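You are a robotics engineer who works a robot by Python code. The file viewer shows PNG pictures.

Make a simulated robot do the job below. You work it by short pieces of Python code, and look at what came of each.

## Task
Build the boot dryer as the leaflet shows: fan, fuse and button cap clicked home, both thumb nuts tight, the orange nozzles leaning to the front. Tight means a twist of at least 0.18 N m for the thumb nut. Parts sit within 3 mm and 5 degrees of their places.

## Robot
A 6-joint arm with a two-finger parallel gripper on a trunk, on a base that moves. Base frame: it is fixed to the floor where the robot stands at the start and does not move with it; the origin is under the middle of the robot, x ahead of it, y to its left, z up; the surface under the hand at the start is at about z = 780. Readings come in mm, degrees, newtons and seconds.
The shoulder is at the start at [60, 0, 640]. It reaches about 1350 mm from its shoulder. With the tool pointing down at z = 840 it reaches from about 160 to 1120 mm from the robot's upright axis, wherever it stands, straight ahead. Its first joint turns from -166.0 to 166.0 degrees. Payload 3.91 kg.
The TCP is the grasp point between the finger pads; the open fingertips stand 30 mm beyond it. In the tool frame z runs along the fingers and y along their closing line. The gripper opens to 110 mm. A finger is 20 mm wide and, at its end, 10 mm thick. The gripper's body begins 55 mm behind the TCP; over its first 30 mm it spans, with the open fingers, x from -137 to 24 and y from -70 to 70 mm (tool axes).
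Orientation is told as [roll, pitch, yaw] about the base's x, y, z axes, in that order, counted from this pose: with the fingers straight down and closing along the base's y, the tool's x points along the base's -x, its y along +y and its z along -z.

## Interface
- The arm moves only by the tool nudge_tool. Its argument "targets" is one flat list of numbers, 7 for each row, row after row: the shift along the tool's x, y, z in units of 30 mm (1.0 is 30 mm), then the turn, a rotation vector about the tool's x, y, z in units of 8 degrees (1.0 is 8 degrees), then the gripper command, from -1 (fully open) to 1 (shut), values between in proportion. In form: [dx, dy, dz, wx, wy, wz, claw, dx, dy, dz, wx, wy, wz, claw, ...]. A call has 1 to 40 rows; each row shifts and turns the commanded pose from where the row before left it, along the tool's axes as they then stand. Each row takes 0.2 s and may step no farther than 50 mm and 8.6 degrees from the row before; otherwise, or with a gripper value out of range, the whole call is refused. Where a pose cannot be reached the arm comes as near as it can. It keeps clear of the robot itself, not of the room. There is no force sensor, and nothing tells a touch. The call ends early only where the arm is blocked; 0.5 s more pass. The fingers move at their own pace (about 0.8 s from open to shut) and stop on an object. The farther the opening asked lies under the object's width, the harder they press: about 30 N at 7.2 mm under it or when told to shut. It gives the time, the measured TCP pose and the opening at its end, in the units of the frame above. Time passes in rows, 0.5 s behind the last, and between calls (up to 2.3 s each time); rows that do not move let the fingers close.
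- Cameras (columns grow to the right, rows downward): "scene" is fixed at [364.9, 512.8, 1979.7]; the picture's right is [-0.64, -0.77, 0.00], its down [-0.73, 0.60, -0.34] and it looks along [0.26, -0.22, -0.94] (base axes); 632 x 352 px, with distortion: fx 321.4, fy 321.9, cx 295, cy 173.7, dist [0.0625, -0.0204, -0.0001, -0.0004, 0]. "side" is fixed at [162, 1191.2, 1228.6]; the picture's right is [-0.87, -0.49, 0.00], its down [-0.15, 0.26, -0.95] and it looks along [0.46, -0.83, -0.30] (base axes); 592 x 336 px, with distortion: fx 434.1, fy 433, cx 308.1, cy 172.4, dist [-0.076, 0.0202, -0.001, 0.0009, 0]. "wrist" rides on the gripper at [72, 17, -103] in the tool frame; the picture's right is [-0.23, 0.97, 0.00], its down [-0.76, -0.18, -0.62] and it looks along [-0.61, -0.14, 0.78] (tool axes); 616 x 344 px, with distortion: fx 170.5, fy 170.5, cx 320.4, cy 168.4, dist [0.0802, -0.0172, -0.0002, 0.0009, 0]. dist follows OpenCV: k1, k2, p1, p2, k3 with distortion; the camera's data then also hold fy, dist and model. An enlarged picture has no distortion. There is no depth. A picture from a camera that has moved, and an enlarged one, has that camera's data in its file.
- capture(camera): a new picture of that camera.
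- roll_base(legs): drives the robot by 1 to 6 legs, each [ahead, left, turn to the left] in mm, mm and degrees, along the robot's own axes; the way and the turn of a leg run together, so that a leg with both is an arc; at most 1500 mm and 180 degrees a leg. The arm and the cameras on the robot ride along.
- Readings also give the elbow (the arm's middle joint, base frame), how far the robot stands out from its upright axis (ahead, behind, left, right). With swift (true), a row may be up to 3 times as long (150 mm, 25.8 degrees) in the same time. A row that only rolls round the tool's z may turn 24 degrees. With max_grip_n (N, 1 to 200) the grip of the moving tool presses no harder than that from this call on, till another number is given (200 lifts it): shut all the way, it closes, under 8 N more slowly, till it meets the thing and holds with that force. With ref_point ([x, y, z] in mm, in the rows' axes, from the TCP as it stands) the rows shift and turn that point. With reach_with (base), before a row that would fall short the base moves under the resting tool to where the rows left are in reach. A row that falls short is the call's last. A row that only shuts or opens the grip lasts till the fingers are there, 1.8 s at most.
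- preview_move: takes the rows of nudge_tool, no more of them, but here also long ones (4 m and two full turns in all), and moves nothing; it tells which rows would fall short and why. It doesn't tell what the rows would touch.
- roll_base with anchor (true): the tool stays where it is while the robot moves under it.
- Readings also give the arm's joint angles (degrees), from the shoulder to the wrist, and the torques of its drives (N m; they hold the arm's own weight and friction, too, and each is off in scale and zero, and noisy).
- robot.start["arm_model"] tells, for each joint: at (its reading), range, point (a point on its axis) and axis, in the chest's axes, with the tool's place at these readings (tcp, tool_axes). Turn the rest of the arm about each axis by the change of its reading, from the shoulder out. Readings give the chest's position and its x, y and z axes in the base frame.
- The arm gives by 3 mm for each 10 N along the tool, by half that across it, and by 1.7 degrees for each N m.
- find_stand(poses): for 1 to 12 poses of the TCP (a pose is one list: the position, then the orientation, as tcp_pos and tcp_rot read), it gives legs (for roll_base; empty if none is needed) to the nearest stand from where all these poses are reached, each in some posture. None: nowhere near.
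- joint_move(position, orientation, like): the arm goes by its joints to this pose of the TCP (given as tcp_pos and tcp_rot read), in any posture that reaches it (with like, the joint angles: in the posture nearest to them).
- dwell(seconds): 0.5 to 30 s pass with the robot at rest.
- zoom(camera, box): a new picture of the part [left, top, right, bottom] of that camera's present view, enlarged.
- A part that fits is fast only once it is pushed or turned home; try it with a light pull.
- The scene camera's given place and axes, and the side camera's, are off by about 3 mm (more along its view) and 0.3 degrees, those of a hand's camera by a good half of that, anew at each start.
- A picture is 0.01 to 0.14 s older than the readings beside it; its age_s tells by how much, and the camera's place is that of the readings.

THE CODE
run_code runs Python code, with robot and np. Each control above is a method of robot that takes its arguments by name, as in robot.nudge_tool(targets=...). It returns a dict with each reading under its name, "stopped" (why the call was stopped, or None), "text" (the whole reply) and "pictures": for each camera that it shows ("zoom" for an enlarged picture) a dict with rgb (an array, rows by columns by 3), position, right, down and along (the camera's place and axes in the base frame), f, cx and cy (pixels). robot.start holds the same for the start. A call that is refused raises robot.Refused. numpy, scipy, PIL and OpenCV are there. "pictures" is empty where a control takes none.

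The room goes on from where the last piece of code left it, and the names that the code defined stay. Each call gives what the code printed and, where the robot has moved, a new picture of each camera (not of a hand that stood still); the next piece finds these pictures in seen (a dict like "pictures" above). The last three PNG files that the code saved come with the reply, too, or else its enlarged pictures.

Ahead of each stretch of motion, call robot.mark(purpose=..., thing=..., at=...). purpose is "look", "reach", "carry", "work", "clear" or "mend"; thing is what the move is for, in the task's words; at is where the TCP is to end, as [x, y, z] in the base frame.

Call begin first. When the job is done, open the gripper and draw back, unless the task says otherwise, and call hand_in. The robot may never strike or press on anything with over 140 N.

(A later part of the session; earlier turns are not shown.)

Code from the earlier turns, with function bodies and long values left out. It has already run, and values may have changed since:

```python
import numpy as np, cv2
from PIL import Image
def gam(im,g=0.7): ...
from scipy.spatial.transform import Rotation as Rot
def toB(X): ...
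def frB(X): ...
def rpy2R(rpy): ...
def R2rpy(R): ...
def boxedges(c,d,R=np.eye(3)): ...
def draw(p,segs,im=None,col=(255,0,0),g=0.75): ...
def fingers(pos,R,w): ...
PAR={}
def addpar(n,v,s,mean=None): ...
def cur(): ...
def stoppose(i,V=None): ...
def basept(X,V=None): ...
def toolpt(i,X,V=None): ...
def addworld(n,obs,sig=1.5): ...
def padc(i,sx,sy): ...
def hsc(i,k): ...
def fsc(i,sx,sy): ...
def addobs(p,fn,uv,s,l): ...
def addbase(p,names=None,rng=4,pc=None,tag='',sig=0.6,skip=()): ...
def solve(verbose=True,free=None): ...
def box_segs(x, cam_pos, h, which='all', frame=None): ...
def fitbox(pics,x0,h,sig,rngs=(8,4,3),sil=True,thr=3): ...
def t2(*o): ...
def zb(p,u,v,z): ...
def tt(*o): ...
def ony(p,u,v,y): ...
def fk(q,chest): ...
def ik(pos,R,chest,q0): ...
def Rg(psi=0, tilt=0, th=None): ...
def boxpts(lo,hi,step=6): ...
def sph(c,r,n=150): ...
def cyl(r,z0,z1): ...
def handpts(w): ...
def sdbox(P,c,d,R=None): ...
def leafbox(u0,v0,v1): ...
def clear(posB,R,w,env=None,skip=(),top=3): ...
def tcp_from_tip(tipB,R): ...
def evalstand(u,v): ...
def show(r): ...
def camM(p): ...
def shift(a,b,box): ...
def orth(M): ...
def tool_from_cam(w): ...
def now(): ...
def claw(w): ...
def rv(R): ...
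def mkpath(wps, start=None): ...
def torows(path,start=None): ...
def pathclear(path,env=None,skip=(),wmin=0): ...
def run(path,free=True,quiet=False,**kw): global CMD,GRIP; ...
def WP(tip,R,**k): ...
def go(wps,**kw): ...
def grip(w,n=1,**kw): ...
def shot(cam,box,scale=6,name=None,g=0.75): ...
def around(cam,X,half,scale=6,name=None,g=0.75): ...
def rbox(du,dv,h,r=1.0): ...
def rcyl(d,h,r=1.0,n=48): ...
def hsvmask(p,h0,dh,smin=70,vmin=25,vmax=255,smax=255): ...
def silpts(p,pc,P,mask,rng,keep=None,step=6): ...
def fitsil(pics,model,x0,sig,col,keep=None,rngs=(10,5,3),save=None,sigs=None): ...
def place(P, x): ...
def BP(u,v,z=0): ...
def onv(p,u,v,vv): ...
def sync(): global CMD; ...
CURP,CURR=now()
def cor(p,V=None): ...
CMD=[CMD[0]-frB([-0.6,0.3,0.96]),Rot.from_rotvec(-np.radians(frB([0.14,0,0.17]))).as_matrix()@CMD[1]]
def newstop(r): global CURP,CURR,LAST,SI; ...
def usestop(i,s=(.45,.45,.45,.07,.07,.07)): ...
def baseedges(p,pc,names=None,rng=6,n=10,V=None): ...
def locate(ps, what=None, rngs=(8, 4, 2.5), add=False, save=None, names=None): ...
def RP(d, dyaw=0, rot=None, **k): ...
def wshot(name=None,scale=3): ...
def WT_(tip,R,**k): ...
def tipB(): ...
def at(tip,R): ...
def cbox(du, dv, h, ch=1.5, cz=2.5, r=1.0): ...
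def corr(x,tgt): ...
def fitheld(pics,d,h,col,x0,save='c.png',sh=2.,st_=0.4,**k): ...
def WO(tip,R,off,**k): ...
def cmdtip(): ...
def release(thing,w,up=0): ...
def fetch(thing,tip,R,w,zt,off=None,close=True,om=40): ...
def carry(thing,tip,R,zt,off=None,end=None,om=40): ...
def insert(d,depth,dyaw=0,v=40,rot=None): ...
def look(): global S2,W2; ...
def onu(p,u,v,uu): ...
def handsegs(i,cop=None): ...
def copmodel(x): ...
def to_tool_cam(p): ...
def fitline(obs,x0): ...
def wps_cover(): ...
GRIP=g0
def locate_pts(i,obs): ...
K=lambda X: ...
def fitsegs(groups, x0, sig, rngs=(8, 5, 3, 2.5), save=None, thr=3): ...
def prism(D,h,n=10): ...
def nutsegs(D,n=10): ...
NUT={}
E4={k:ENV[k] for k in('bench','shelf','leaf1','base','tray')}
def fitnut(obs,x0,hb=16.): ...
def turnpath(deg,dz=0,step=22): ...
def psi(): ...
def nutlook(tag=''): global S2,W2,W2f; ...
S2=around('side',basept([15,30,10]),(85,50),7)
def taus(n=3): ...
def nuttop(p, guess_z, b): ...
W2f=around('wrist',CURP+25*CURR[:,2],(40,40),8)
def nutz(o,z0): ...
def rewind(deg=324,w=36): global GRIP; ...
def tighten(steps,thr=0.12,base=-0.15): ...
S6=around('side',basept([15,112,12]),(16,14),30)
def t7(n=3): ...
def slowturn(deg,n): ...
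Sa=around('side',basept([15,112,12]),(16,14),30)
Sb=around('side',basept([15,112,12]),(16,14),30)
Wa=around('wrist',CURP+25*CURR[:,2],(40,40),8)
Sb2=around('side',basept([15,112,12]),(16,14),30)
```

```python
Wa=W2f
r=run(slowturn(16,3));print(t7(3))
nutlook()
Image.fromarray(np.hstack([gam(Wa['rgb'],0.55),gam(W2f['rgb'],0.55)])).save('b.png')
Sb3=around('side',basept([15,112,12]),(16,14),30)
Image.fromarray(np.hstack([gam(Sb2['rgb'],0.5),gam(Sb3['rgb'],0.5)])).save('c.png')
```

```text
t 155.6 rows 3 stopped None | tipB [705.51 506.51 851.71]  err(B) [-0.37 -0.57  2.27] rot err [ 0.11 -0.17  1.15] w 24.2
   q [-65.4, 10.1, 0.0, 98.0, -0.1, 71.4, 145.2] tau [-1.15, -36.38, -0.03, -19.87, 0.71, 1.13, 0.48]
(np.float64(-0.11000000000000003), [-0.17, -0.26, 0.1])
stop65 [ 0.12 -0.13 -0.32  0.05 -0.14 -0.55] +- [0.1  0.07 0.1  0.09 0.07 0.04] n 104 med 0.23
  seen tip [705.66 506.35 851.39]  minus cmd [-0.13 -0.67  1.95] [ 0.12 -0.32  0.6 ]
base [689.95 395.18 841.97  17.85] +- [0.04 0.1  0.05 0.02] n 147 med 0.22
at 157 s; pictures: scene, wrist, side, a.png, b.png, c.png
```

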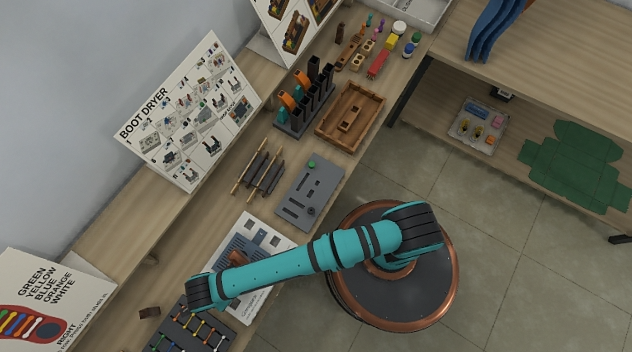

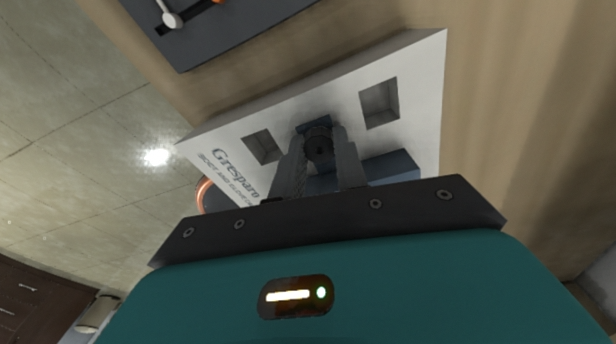

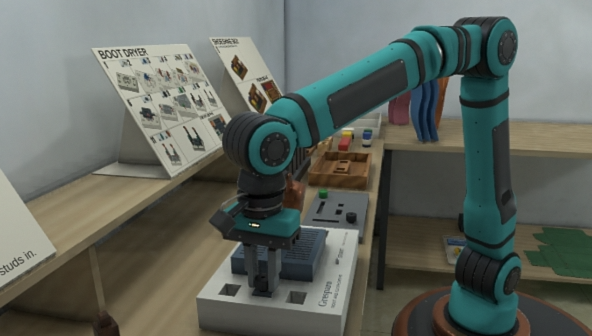

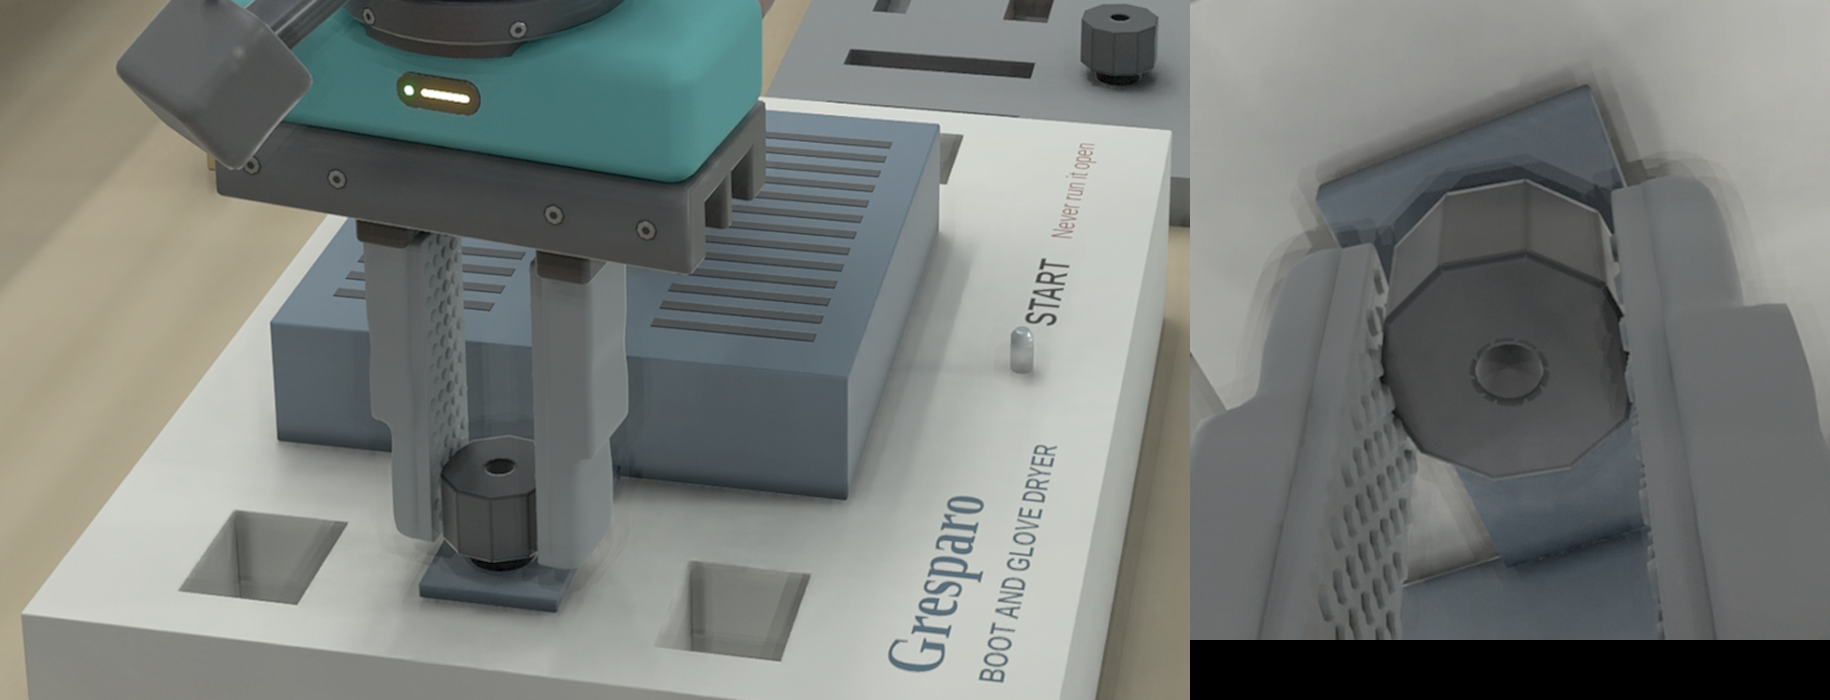

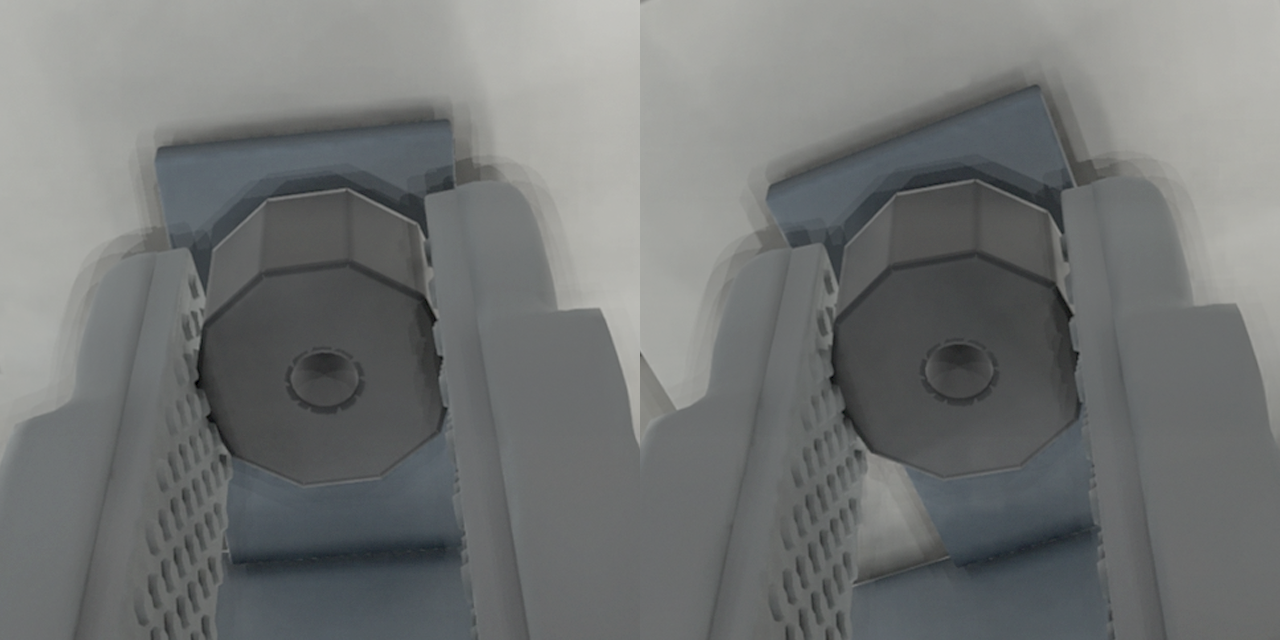

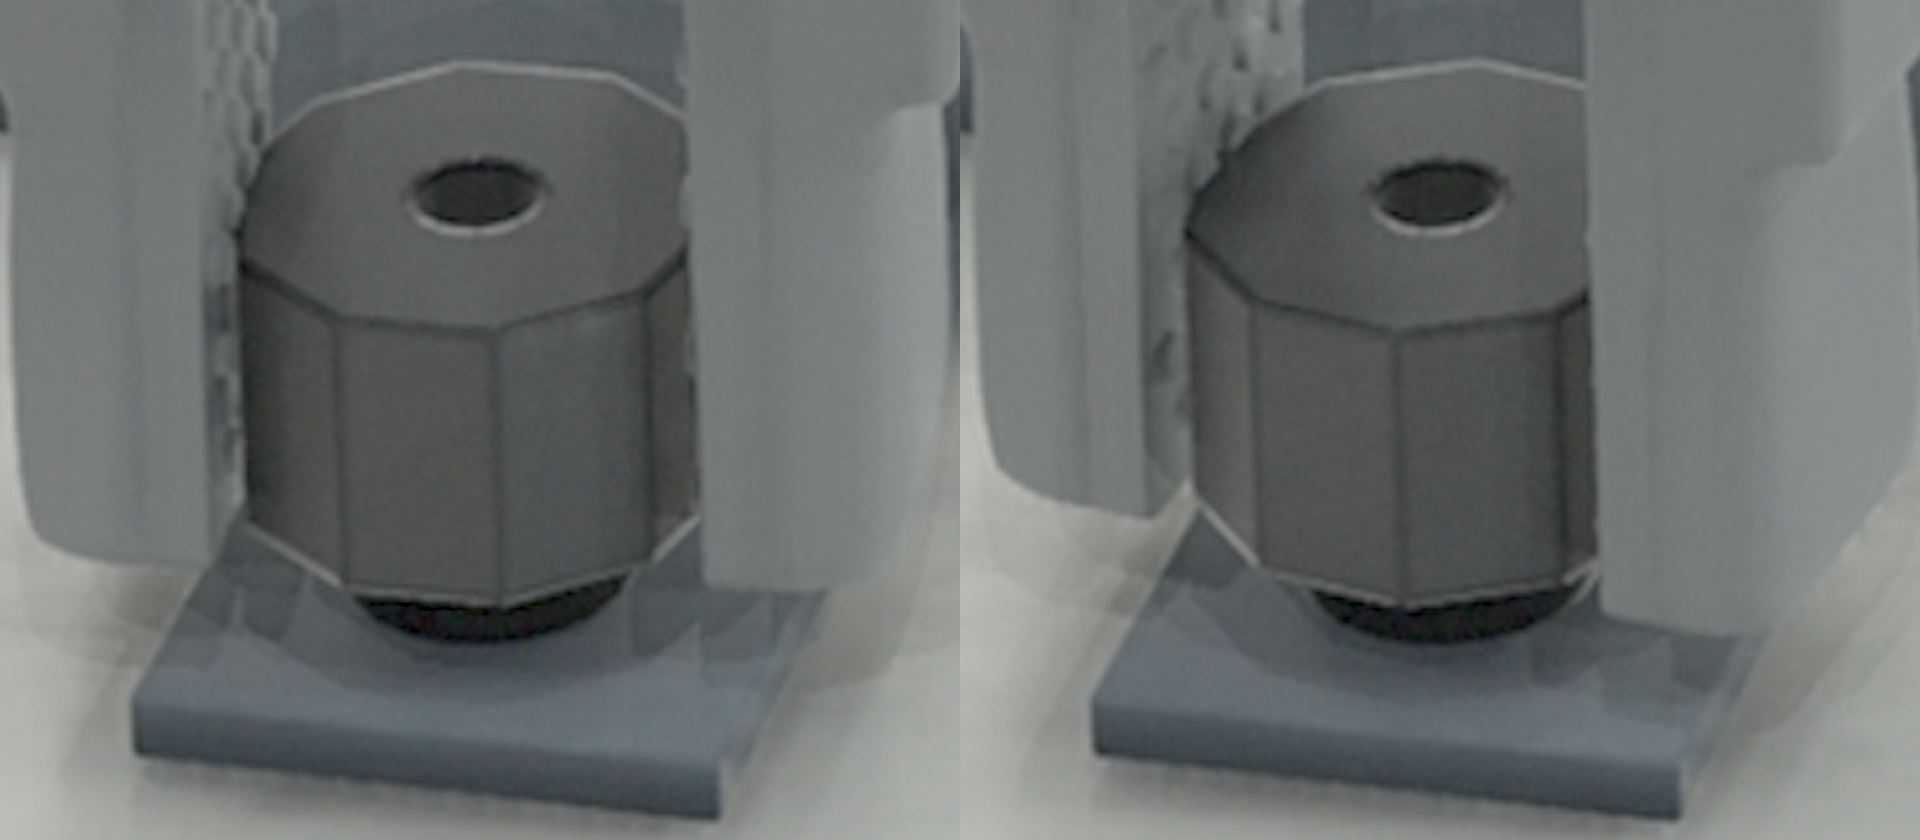

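```python
PAR['base'][0]=np.array([689.96,395.19,842.0,17.85])
release('thumb nut',38)
n=NUT['nut1'];t=cmdtip();ps0=psi();print(ps0)
OFFT=np.array([-0.5,-0.4,1.9]);OFFB=np.array([-0.6,-0.2,1.9])
psn=14.9-36*0+18-90+36*2   # a pair of flats near psi=15
Rn=Rg(psn,0);tipn=[n[0],n[1],805.0];print(psn)
robot.mark(purpose='reach',thing='thumb nut',at=at(tipn,Rn))
path=mkpath([WP([t[0],t[1],912],CMD[1],v=150,b=1),WO([n[0],n[1],900],Rn,OFFT,v=230,b=1,w=40),WO(tipn,Rn,OFFT,v=130)])
E4['nutL']=([705.3,507.2,857],[27,27,24],None)
print(pathclear(path[3:],E4))
run(path);grip(0)
G=around('wrist',frB([n[0],n[1],812]),(55,50),8,'a.png',0.6)
```

```text
t 157.6 rows 1 stopped None | tipB [705.74 506.93 851.51]  err(B) [-0.1  -0.14  2.07] rot err [ 0.1  -0.1   0.07] w 38.5
-98.99999999999977
14.899999999999999
[(5.6, 'fingers', 'tray'), (10.5, 'fingers', 'handle'), (22.1, 'fingers', 'bench'), (30.3, 'fingers', 'cover')]
t 162.7 rows 23 stopped None | tipB [600.99 110.6  804.08]  err(B) [-0.94 -0.51  0.98] rot err [-0.08  0.09 -0.3 ] w 39.2
   q [-35.0, -18.3, 0.0, 131.9, 0.0, 66.4, 2.4] tau [0.57, -7.31, 0.99, -19.8, 0.55, -0.06, -0.15]
t 163.9 rows 1 stopped None | tipB [601.32 110.84 804.14]  err(B) [-0.59 -0.26  1.04] rot err [-0.08  0.12 -0.3 ] w 0.0
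   q [-35.0, -18.3, 0.0, 131.9, 0.0, 66.4, 2.4] tau [-0.6, -7.07, 0.32, -19.67, 0.47, -0.01, -0.24]
at 164 s; pictures: scene, wrist, side, a.png
```

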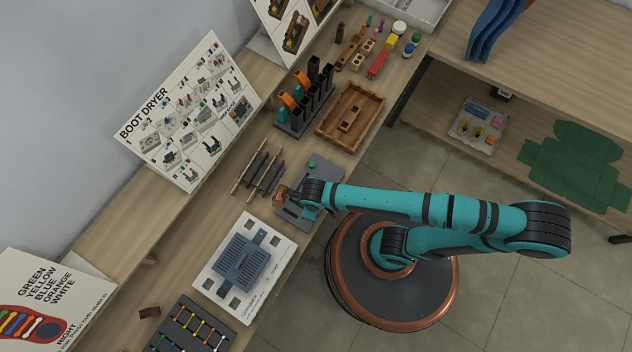

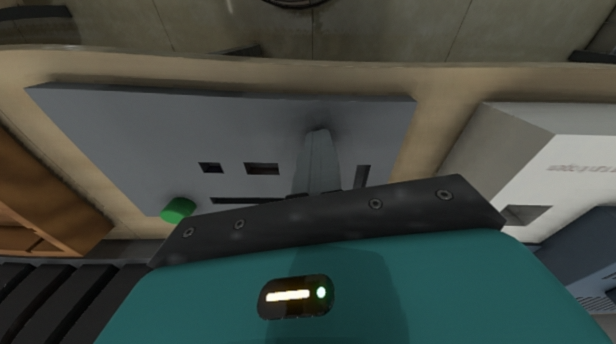

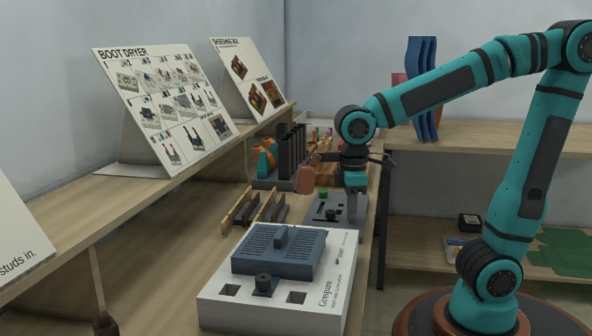

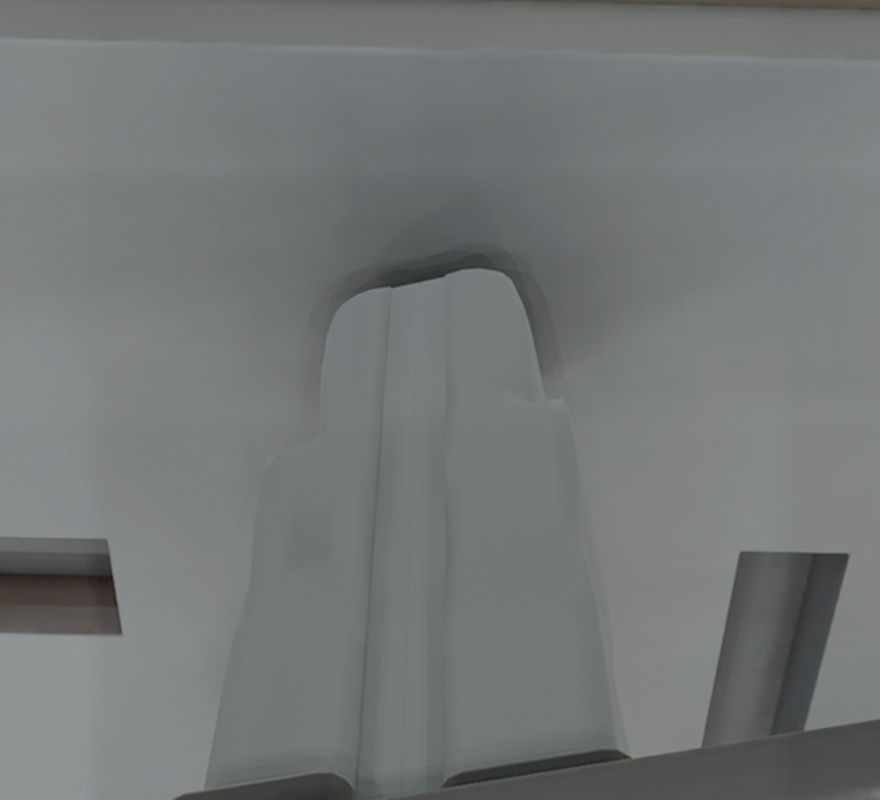

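```python
X1=shot('scene',[180,120,420,352],5,'a.png')
X2=shot('side',[190,130,592,336],4,'b.png')
X3=shot('wrist',[0,0,616,260],3,'c.png',0.6)
```

```text
at 164 s; pictures: a.png, b.png, c.png
```

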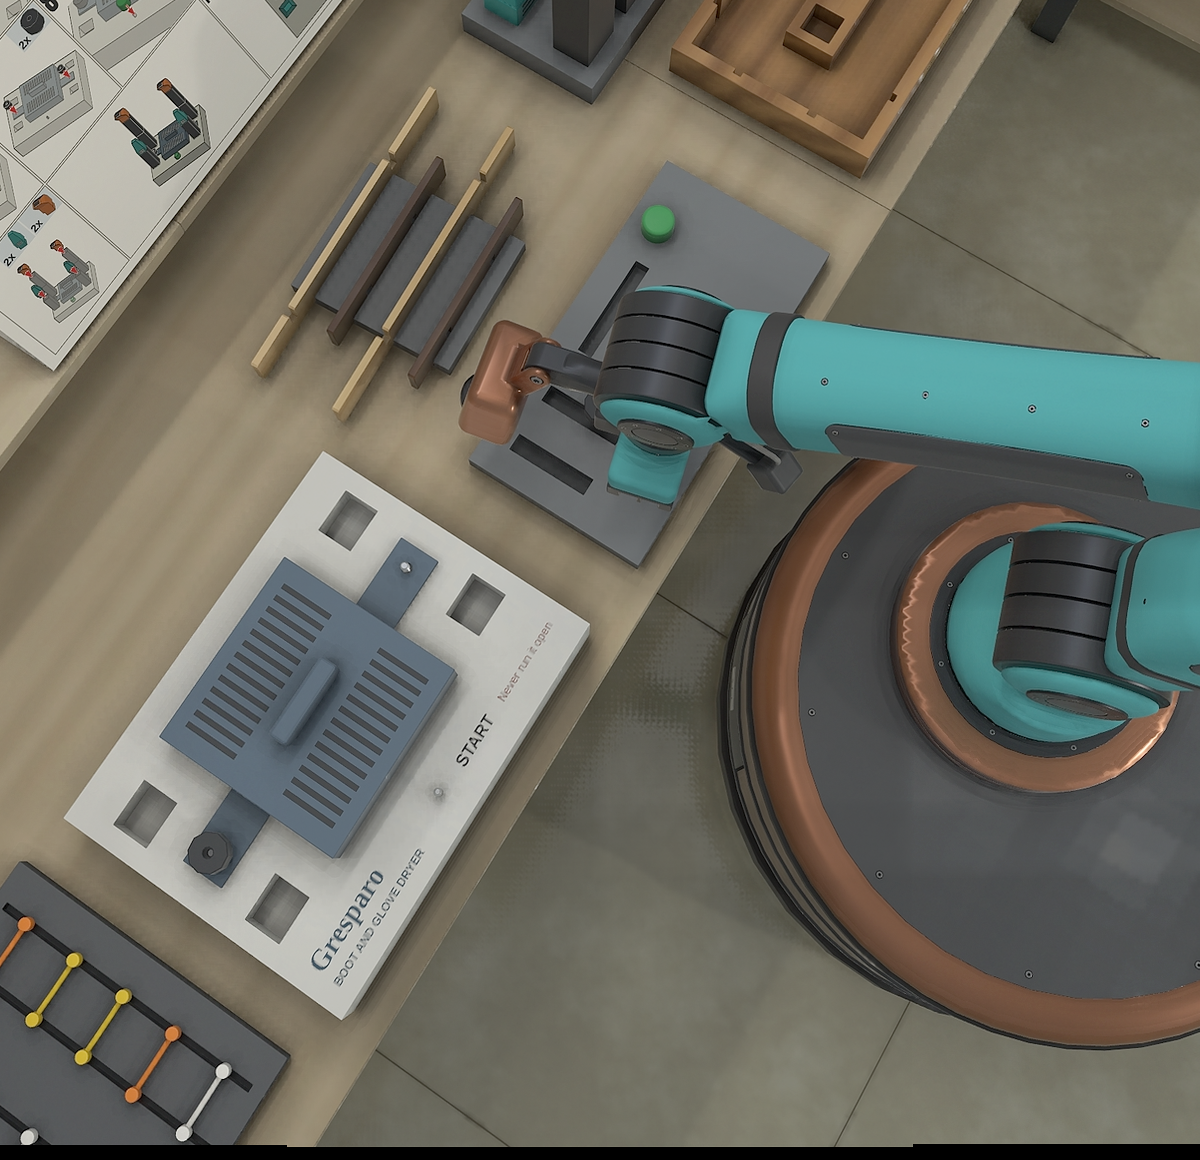

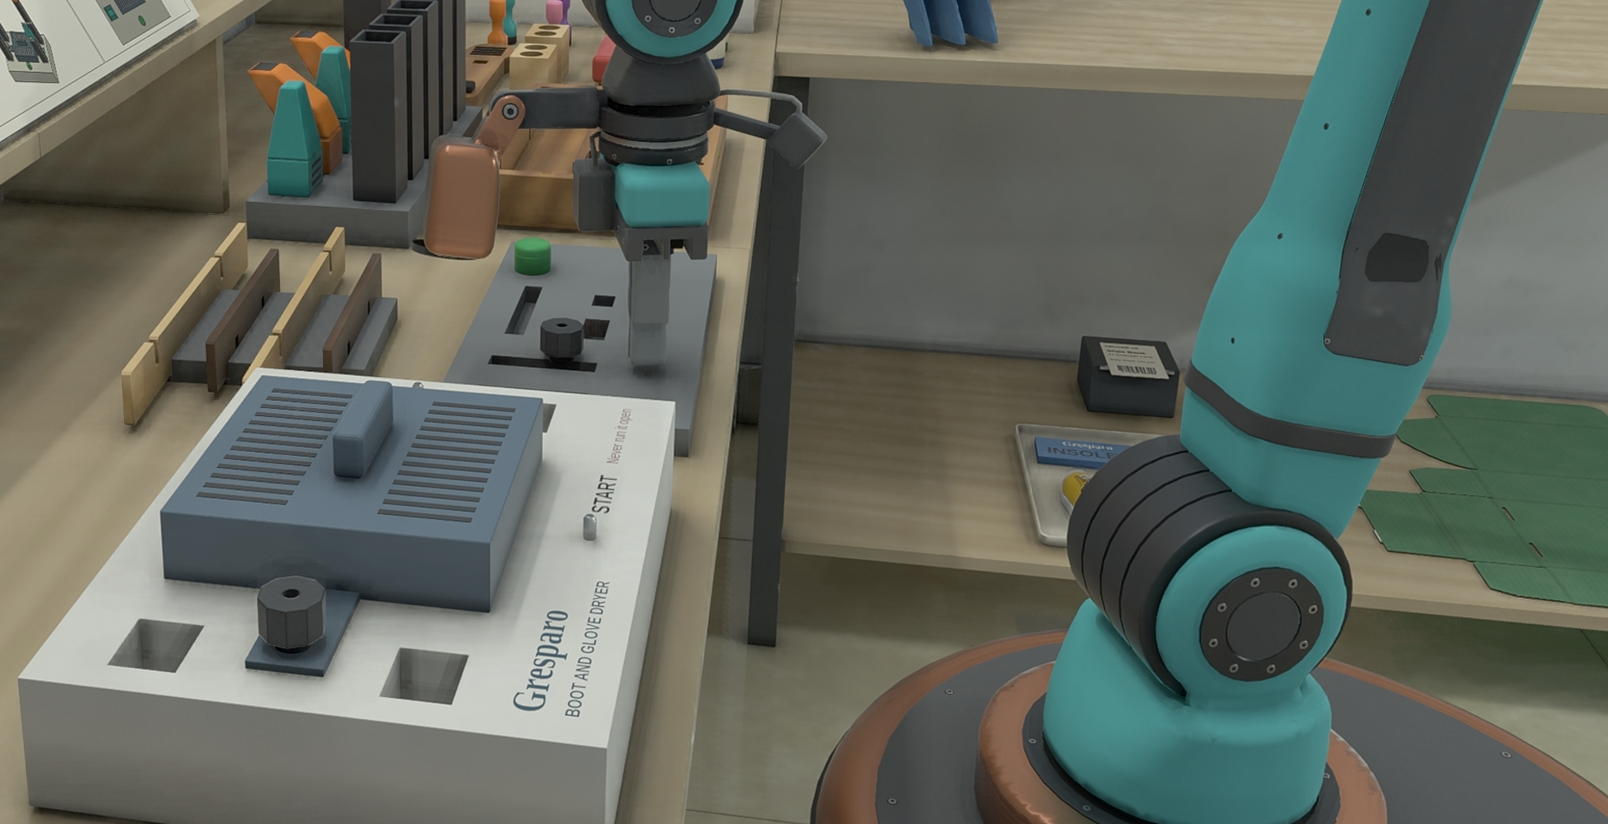

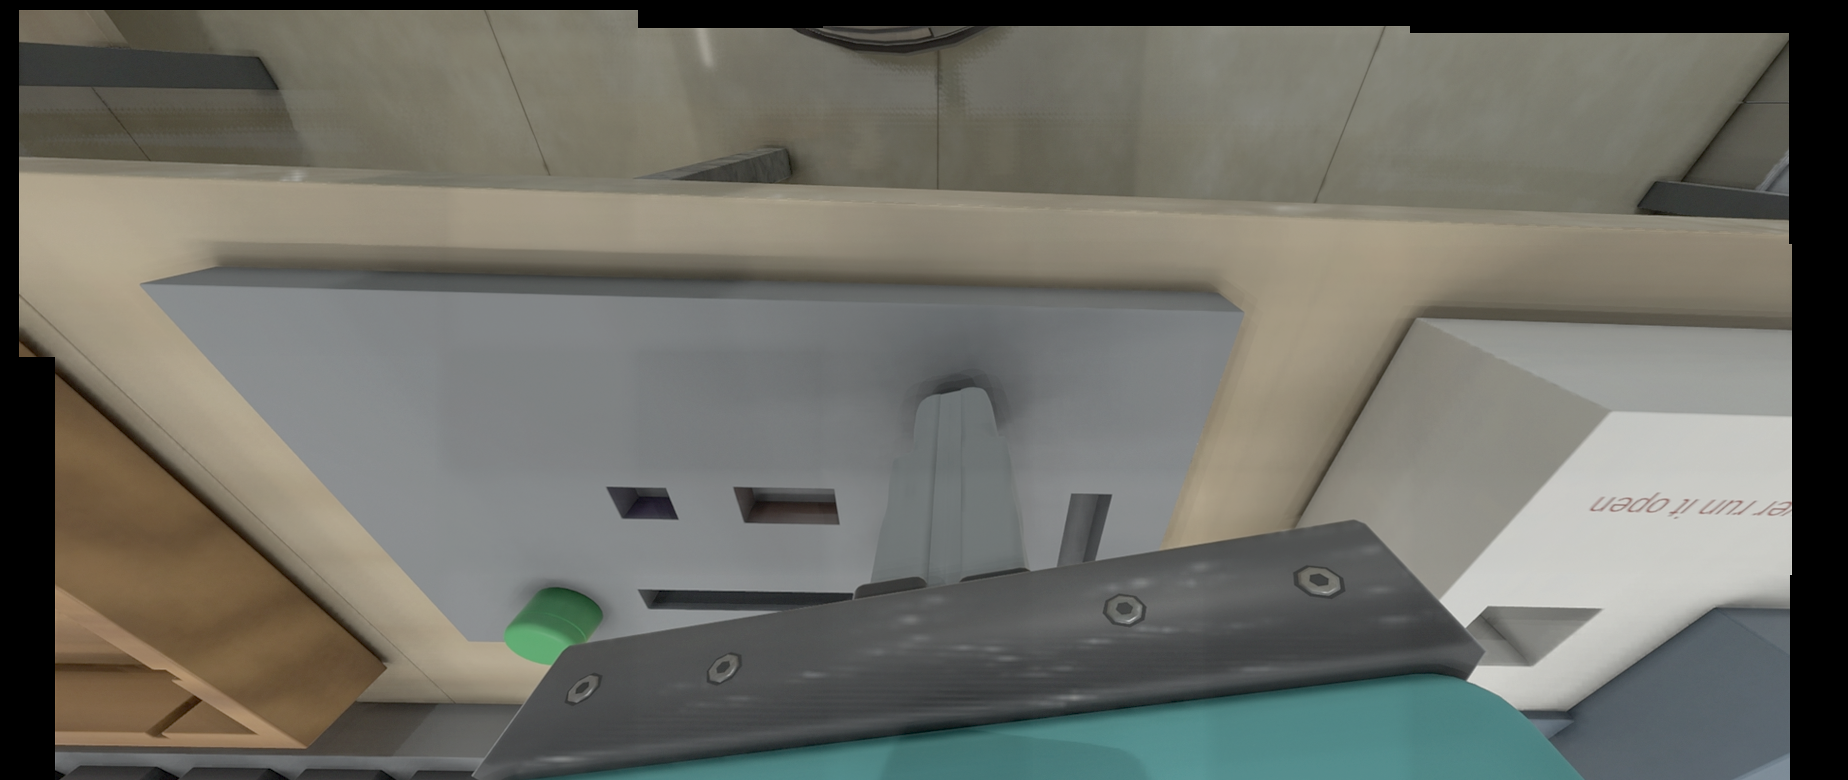

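```python
N1=around('side',frB([640,100,810]),(30,20),20,'a.png',0.6)
N2=around('scene',frB([654,100,810]),(16,14),24,'b.png',0.6)
print('before',zb(S2,1119,17,820.1))
print('now',zb(X2,562,325,820.1))
print('tray FR',zb(X3,141,284,798.1),toB(PAR['w_trayFR'][0]),'FL',zb(X3,1245,312,798.1),toB(PAR['w_trayFL'][0]))
print([ (toB(p+30*R_[:,2]).round(),round(w,1)) for p,R_,w in path][-9:])
```

```text
before [602.1 110.5 820.1]
now [654.  101.6 820.1]
tray FR [ 570.2 -101.3  798.1] [ 569.8 -102.3  798.2] FL [569.5 186.1 798.1] [569.9 186.9 798.2]
[(array([624., 193., 901.]), np.float64(39.6)), (array([616., 166., 900.]), np.float64(39.7)), (array([609., 140., 899.]), np.float64(39.9)), (array([604., 120., 895.]), np.float64(40.0)), (array([602., 111., 880.]), np.float64(40.0)), (array([602., 111., 855.]), np.float64(40.0)), (array([602., 111., 830.]), np.float64(40.0)), (array([602., 111., 810.]), np.float64(40.0)), (array([602., 111., 803.]), np.float64(40.0))]
at 164 s; pictures: a.png, b.png
```

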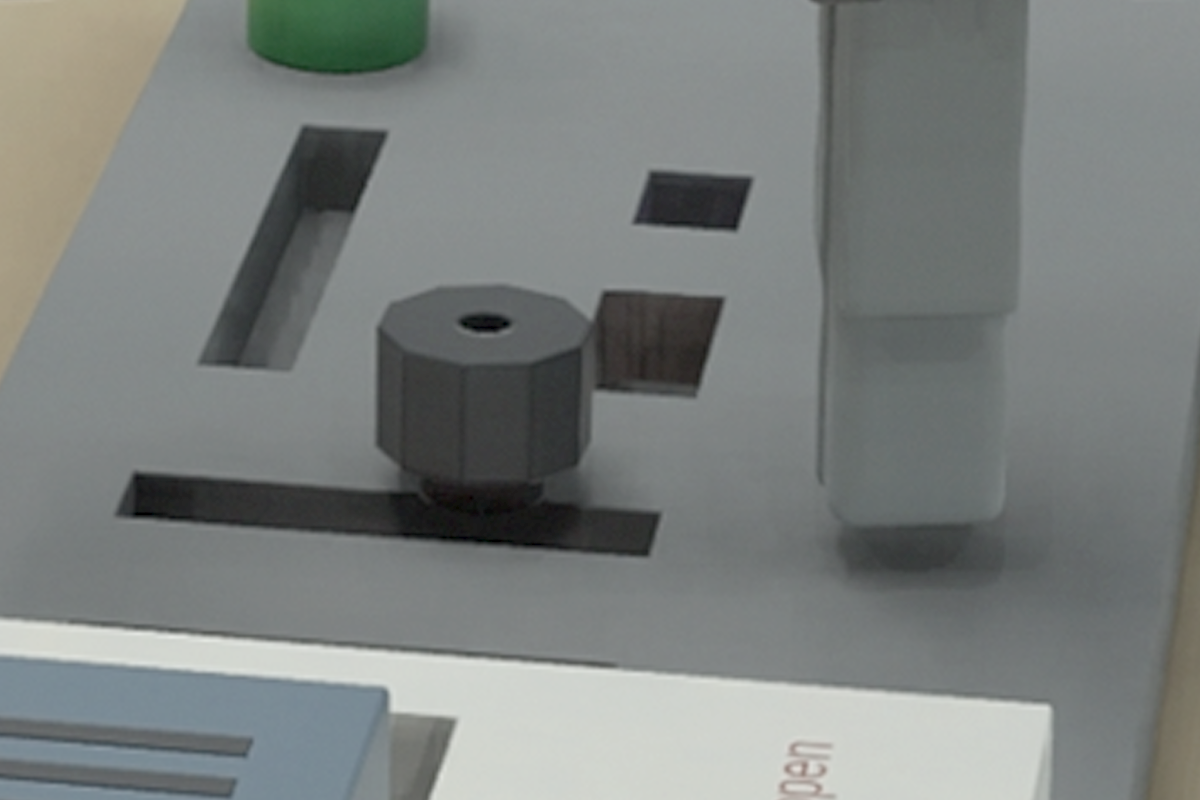

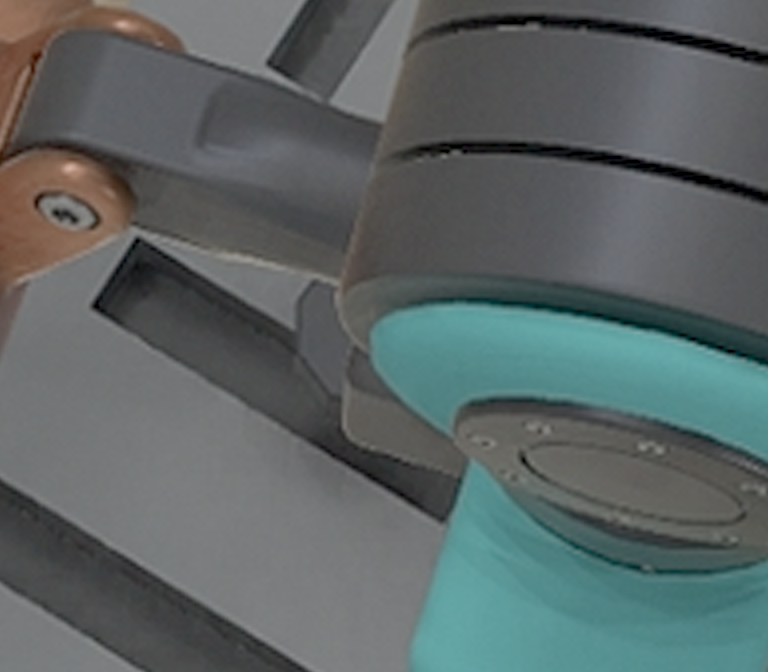

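```python
c=zb(N1,485,322,820.1);V_=np.array([zb(N1,*v,820.1) for v in [(403,350),(463,364),(528,362),(579,344),(378,327),(432,287),(497,284)]])-c
a=np.degrees(np.arctan2(V_[:,1],V_[:,0]));ya=np.degrees(np.angle(np.exp(1j*np.radians(a*10)).mean()))/10
print(c,np.hypot(V_[:,0],V_[:,1]),a%36,ya)
psn=(ya+18-90)%36
while psn<25: psn+=36
print(psn);Rn=Rg(psn,0);t=cmdtip();OFFT=np.array([-0.6,-0.4,1.1])
robot.mark(purpose='mend',thing='thumb nut',at=at([c[0],c[1],805.5],Rn))
GRIP=44.
path=mkpath([WP([t[0],t[1],832],CMD[1],v=80,b=0.6),WO([c[0],c[1],834],Rn,OFFT,v=100)])
print([toB(p+30*R_[:,2]).round() for p,R_,w in path])
run(path)
G=around('wrist',frB([c[0],c[1],820]),(55,55),8,'a.png',0.6)
N1=around('side',frB([650,100,820]),(30,24),16,'b.png',0.6)
```

```text
[654.3 101.3 820.1] [13.7 13.7 13.4 13.2 13.3 12.8 12.4] [15.1 14.7 12.9 14.7 17.6 20.9 19.1] 16.391595655424013
52.39159565542401
[array([602., 111., 810.]), array([602., 111., 824.]), array([603., 111., 832.]), array([607., 110., 832.]), array([616., 109., 832.]), array([626., 107., 832.]), array([637., 105., 833.]), array([646., 103., 833.]), array([653., 102., 833.]), array([655., 102., 833.])]
t 166.3 rows 10 stopped None | tipB [653.87 101.68 834.85]  err(B) [-0.97 -0.    1.95] rot err [-0.07  0.06 -0.2 ] w 43.9
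   q [-31.9, -14.3, 0.0, 125.5, -0.1, 68.7, -38.2] tau [0.38, -11.08, 0.76, -20.02, 0.42, -0.09, -0.05]
at 166 s; pictures: scene, wrist, side, a.png, b.png
```

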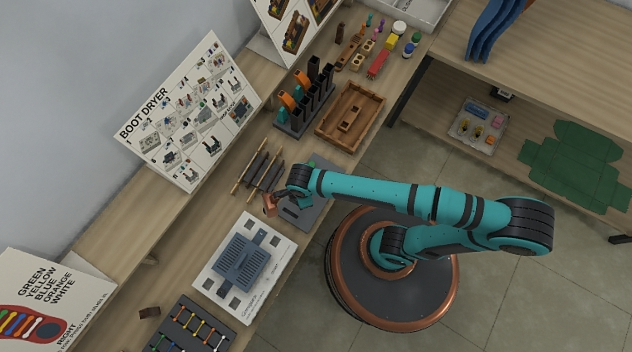

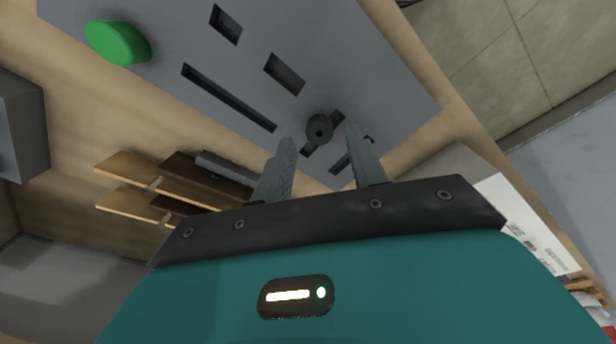

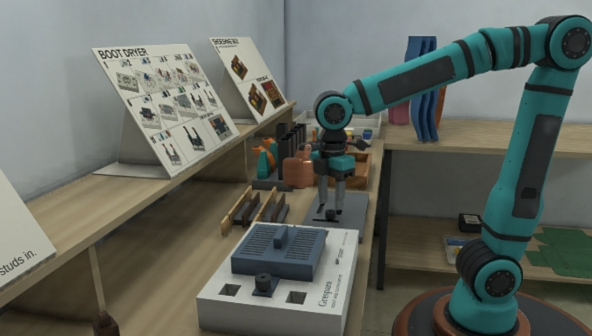

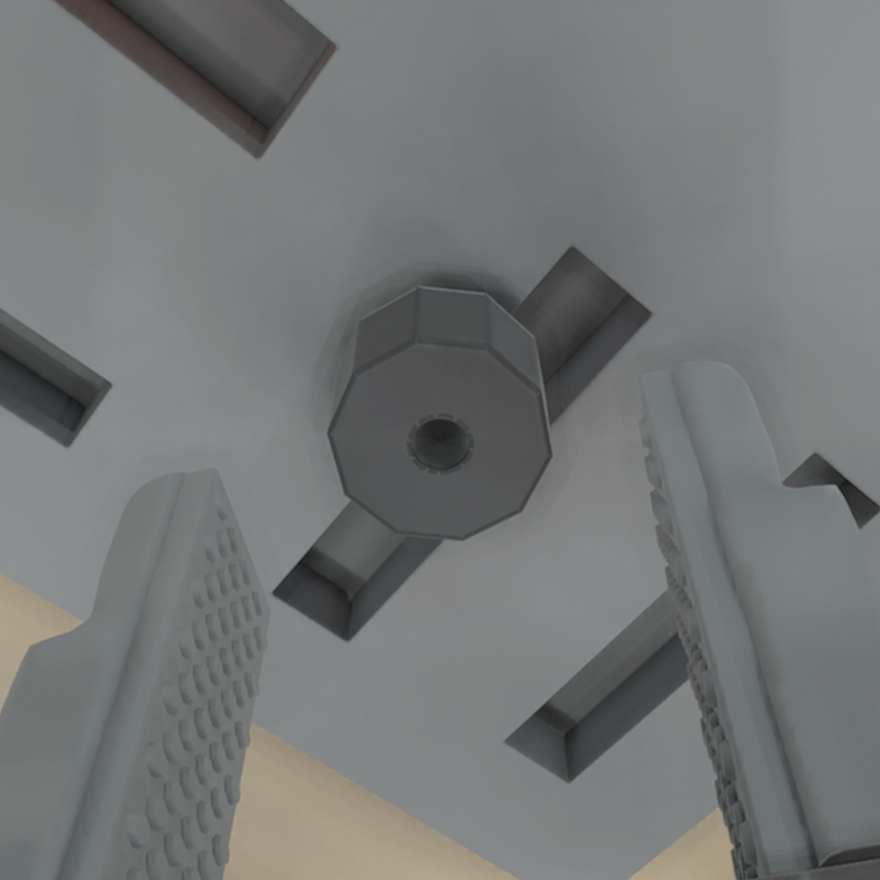

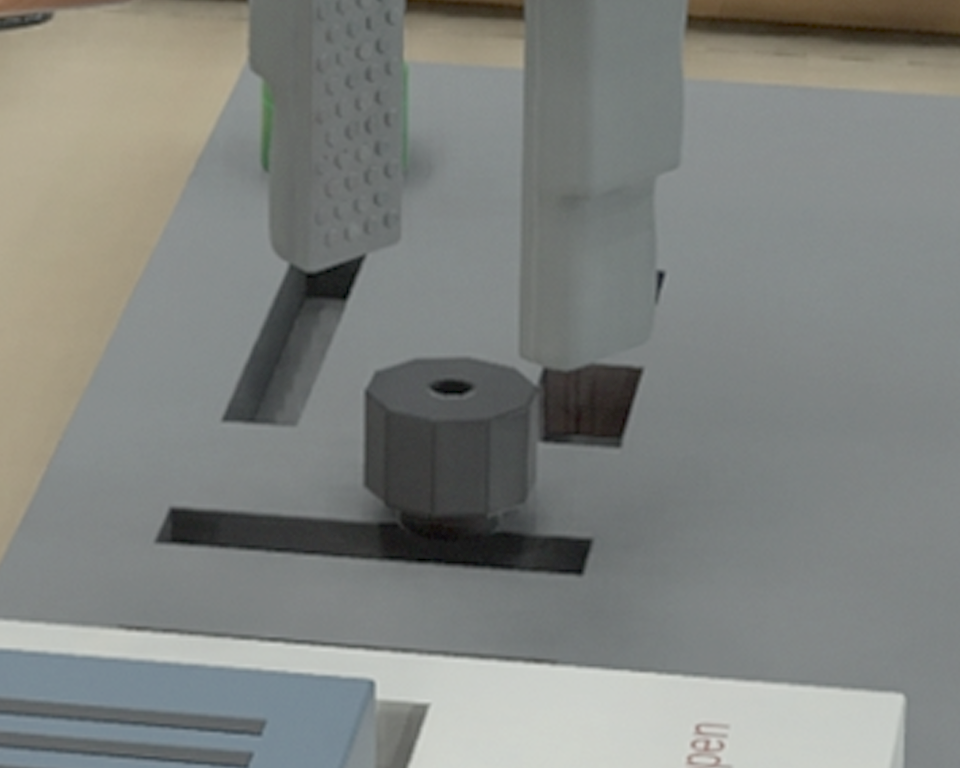

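```python
cn=zb(G,440,444,820.1);tB=toB(CURP+30*CURR[:,2]);print(cn,tB)
d=cn[:2]-tB[:2]
go([RP([d[0],d[1],805.8-tB[2]],v=45)])
G1_=around('wrist',frB([c[0],c[1],812]),(50,45),8)
grip(0,max_grip_n=15)
G2_=around('wrist',frB([c[0],c[1],812]),(50,45),8)
Image.fromarray(np.hstack([gam(G1_['rgb'],.6),gam(G2_['rgb'],.6)])).save('a.png')
```

```text
[654.6 101.6 820.1] [653.9 101.7 834.8]
t 167.6 rows 5 stopped None | tipB [654.78 101.43 805.94]  err(B) [-0.83 -0.17  2.09] rot err [-0.08  0.05 -0.42] w 43.9
   q [-31.9, -13.1, 0.0, 127.7, -0.2, 65.3, -38.1] tau [-0.61, -11.87, 0.78, -19.16, 0.5, 0.0, -0.14]
t 168.7 rows 1 stopped None | tipB [654.34 100.23 805.77]  err(B) [-1.21 -1.33  1.92] rot err [-0.18  0.16  0.01] w 26.3
   q [-31.8, -13.1, 0.0, 127.7, -0.1, 65.5, -38.5] tau [-0.14, -11.37, 0.7, -20.16, 0.53, 0.05, -0.15]
at 169 s; pictures: scene, wrist, side, a.png
```

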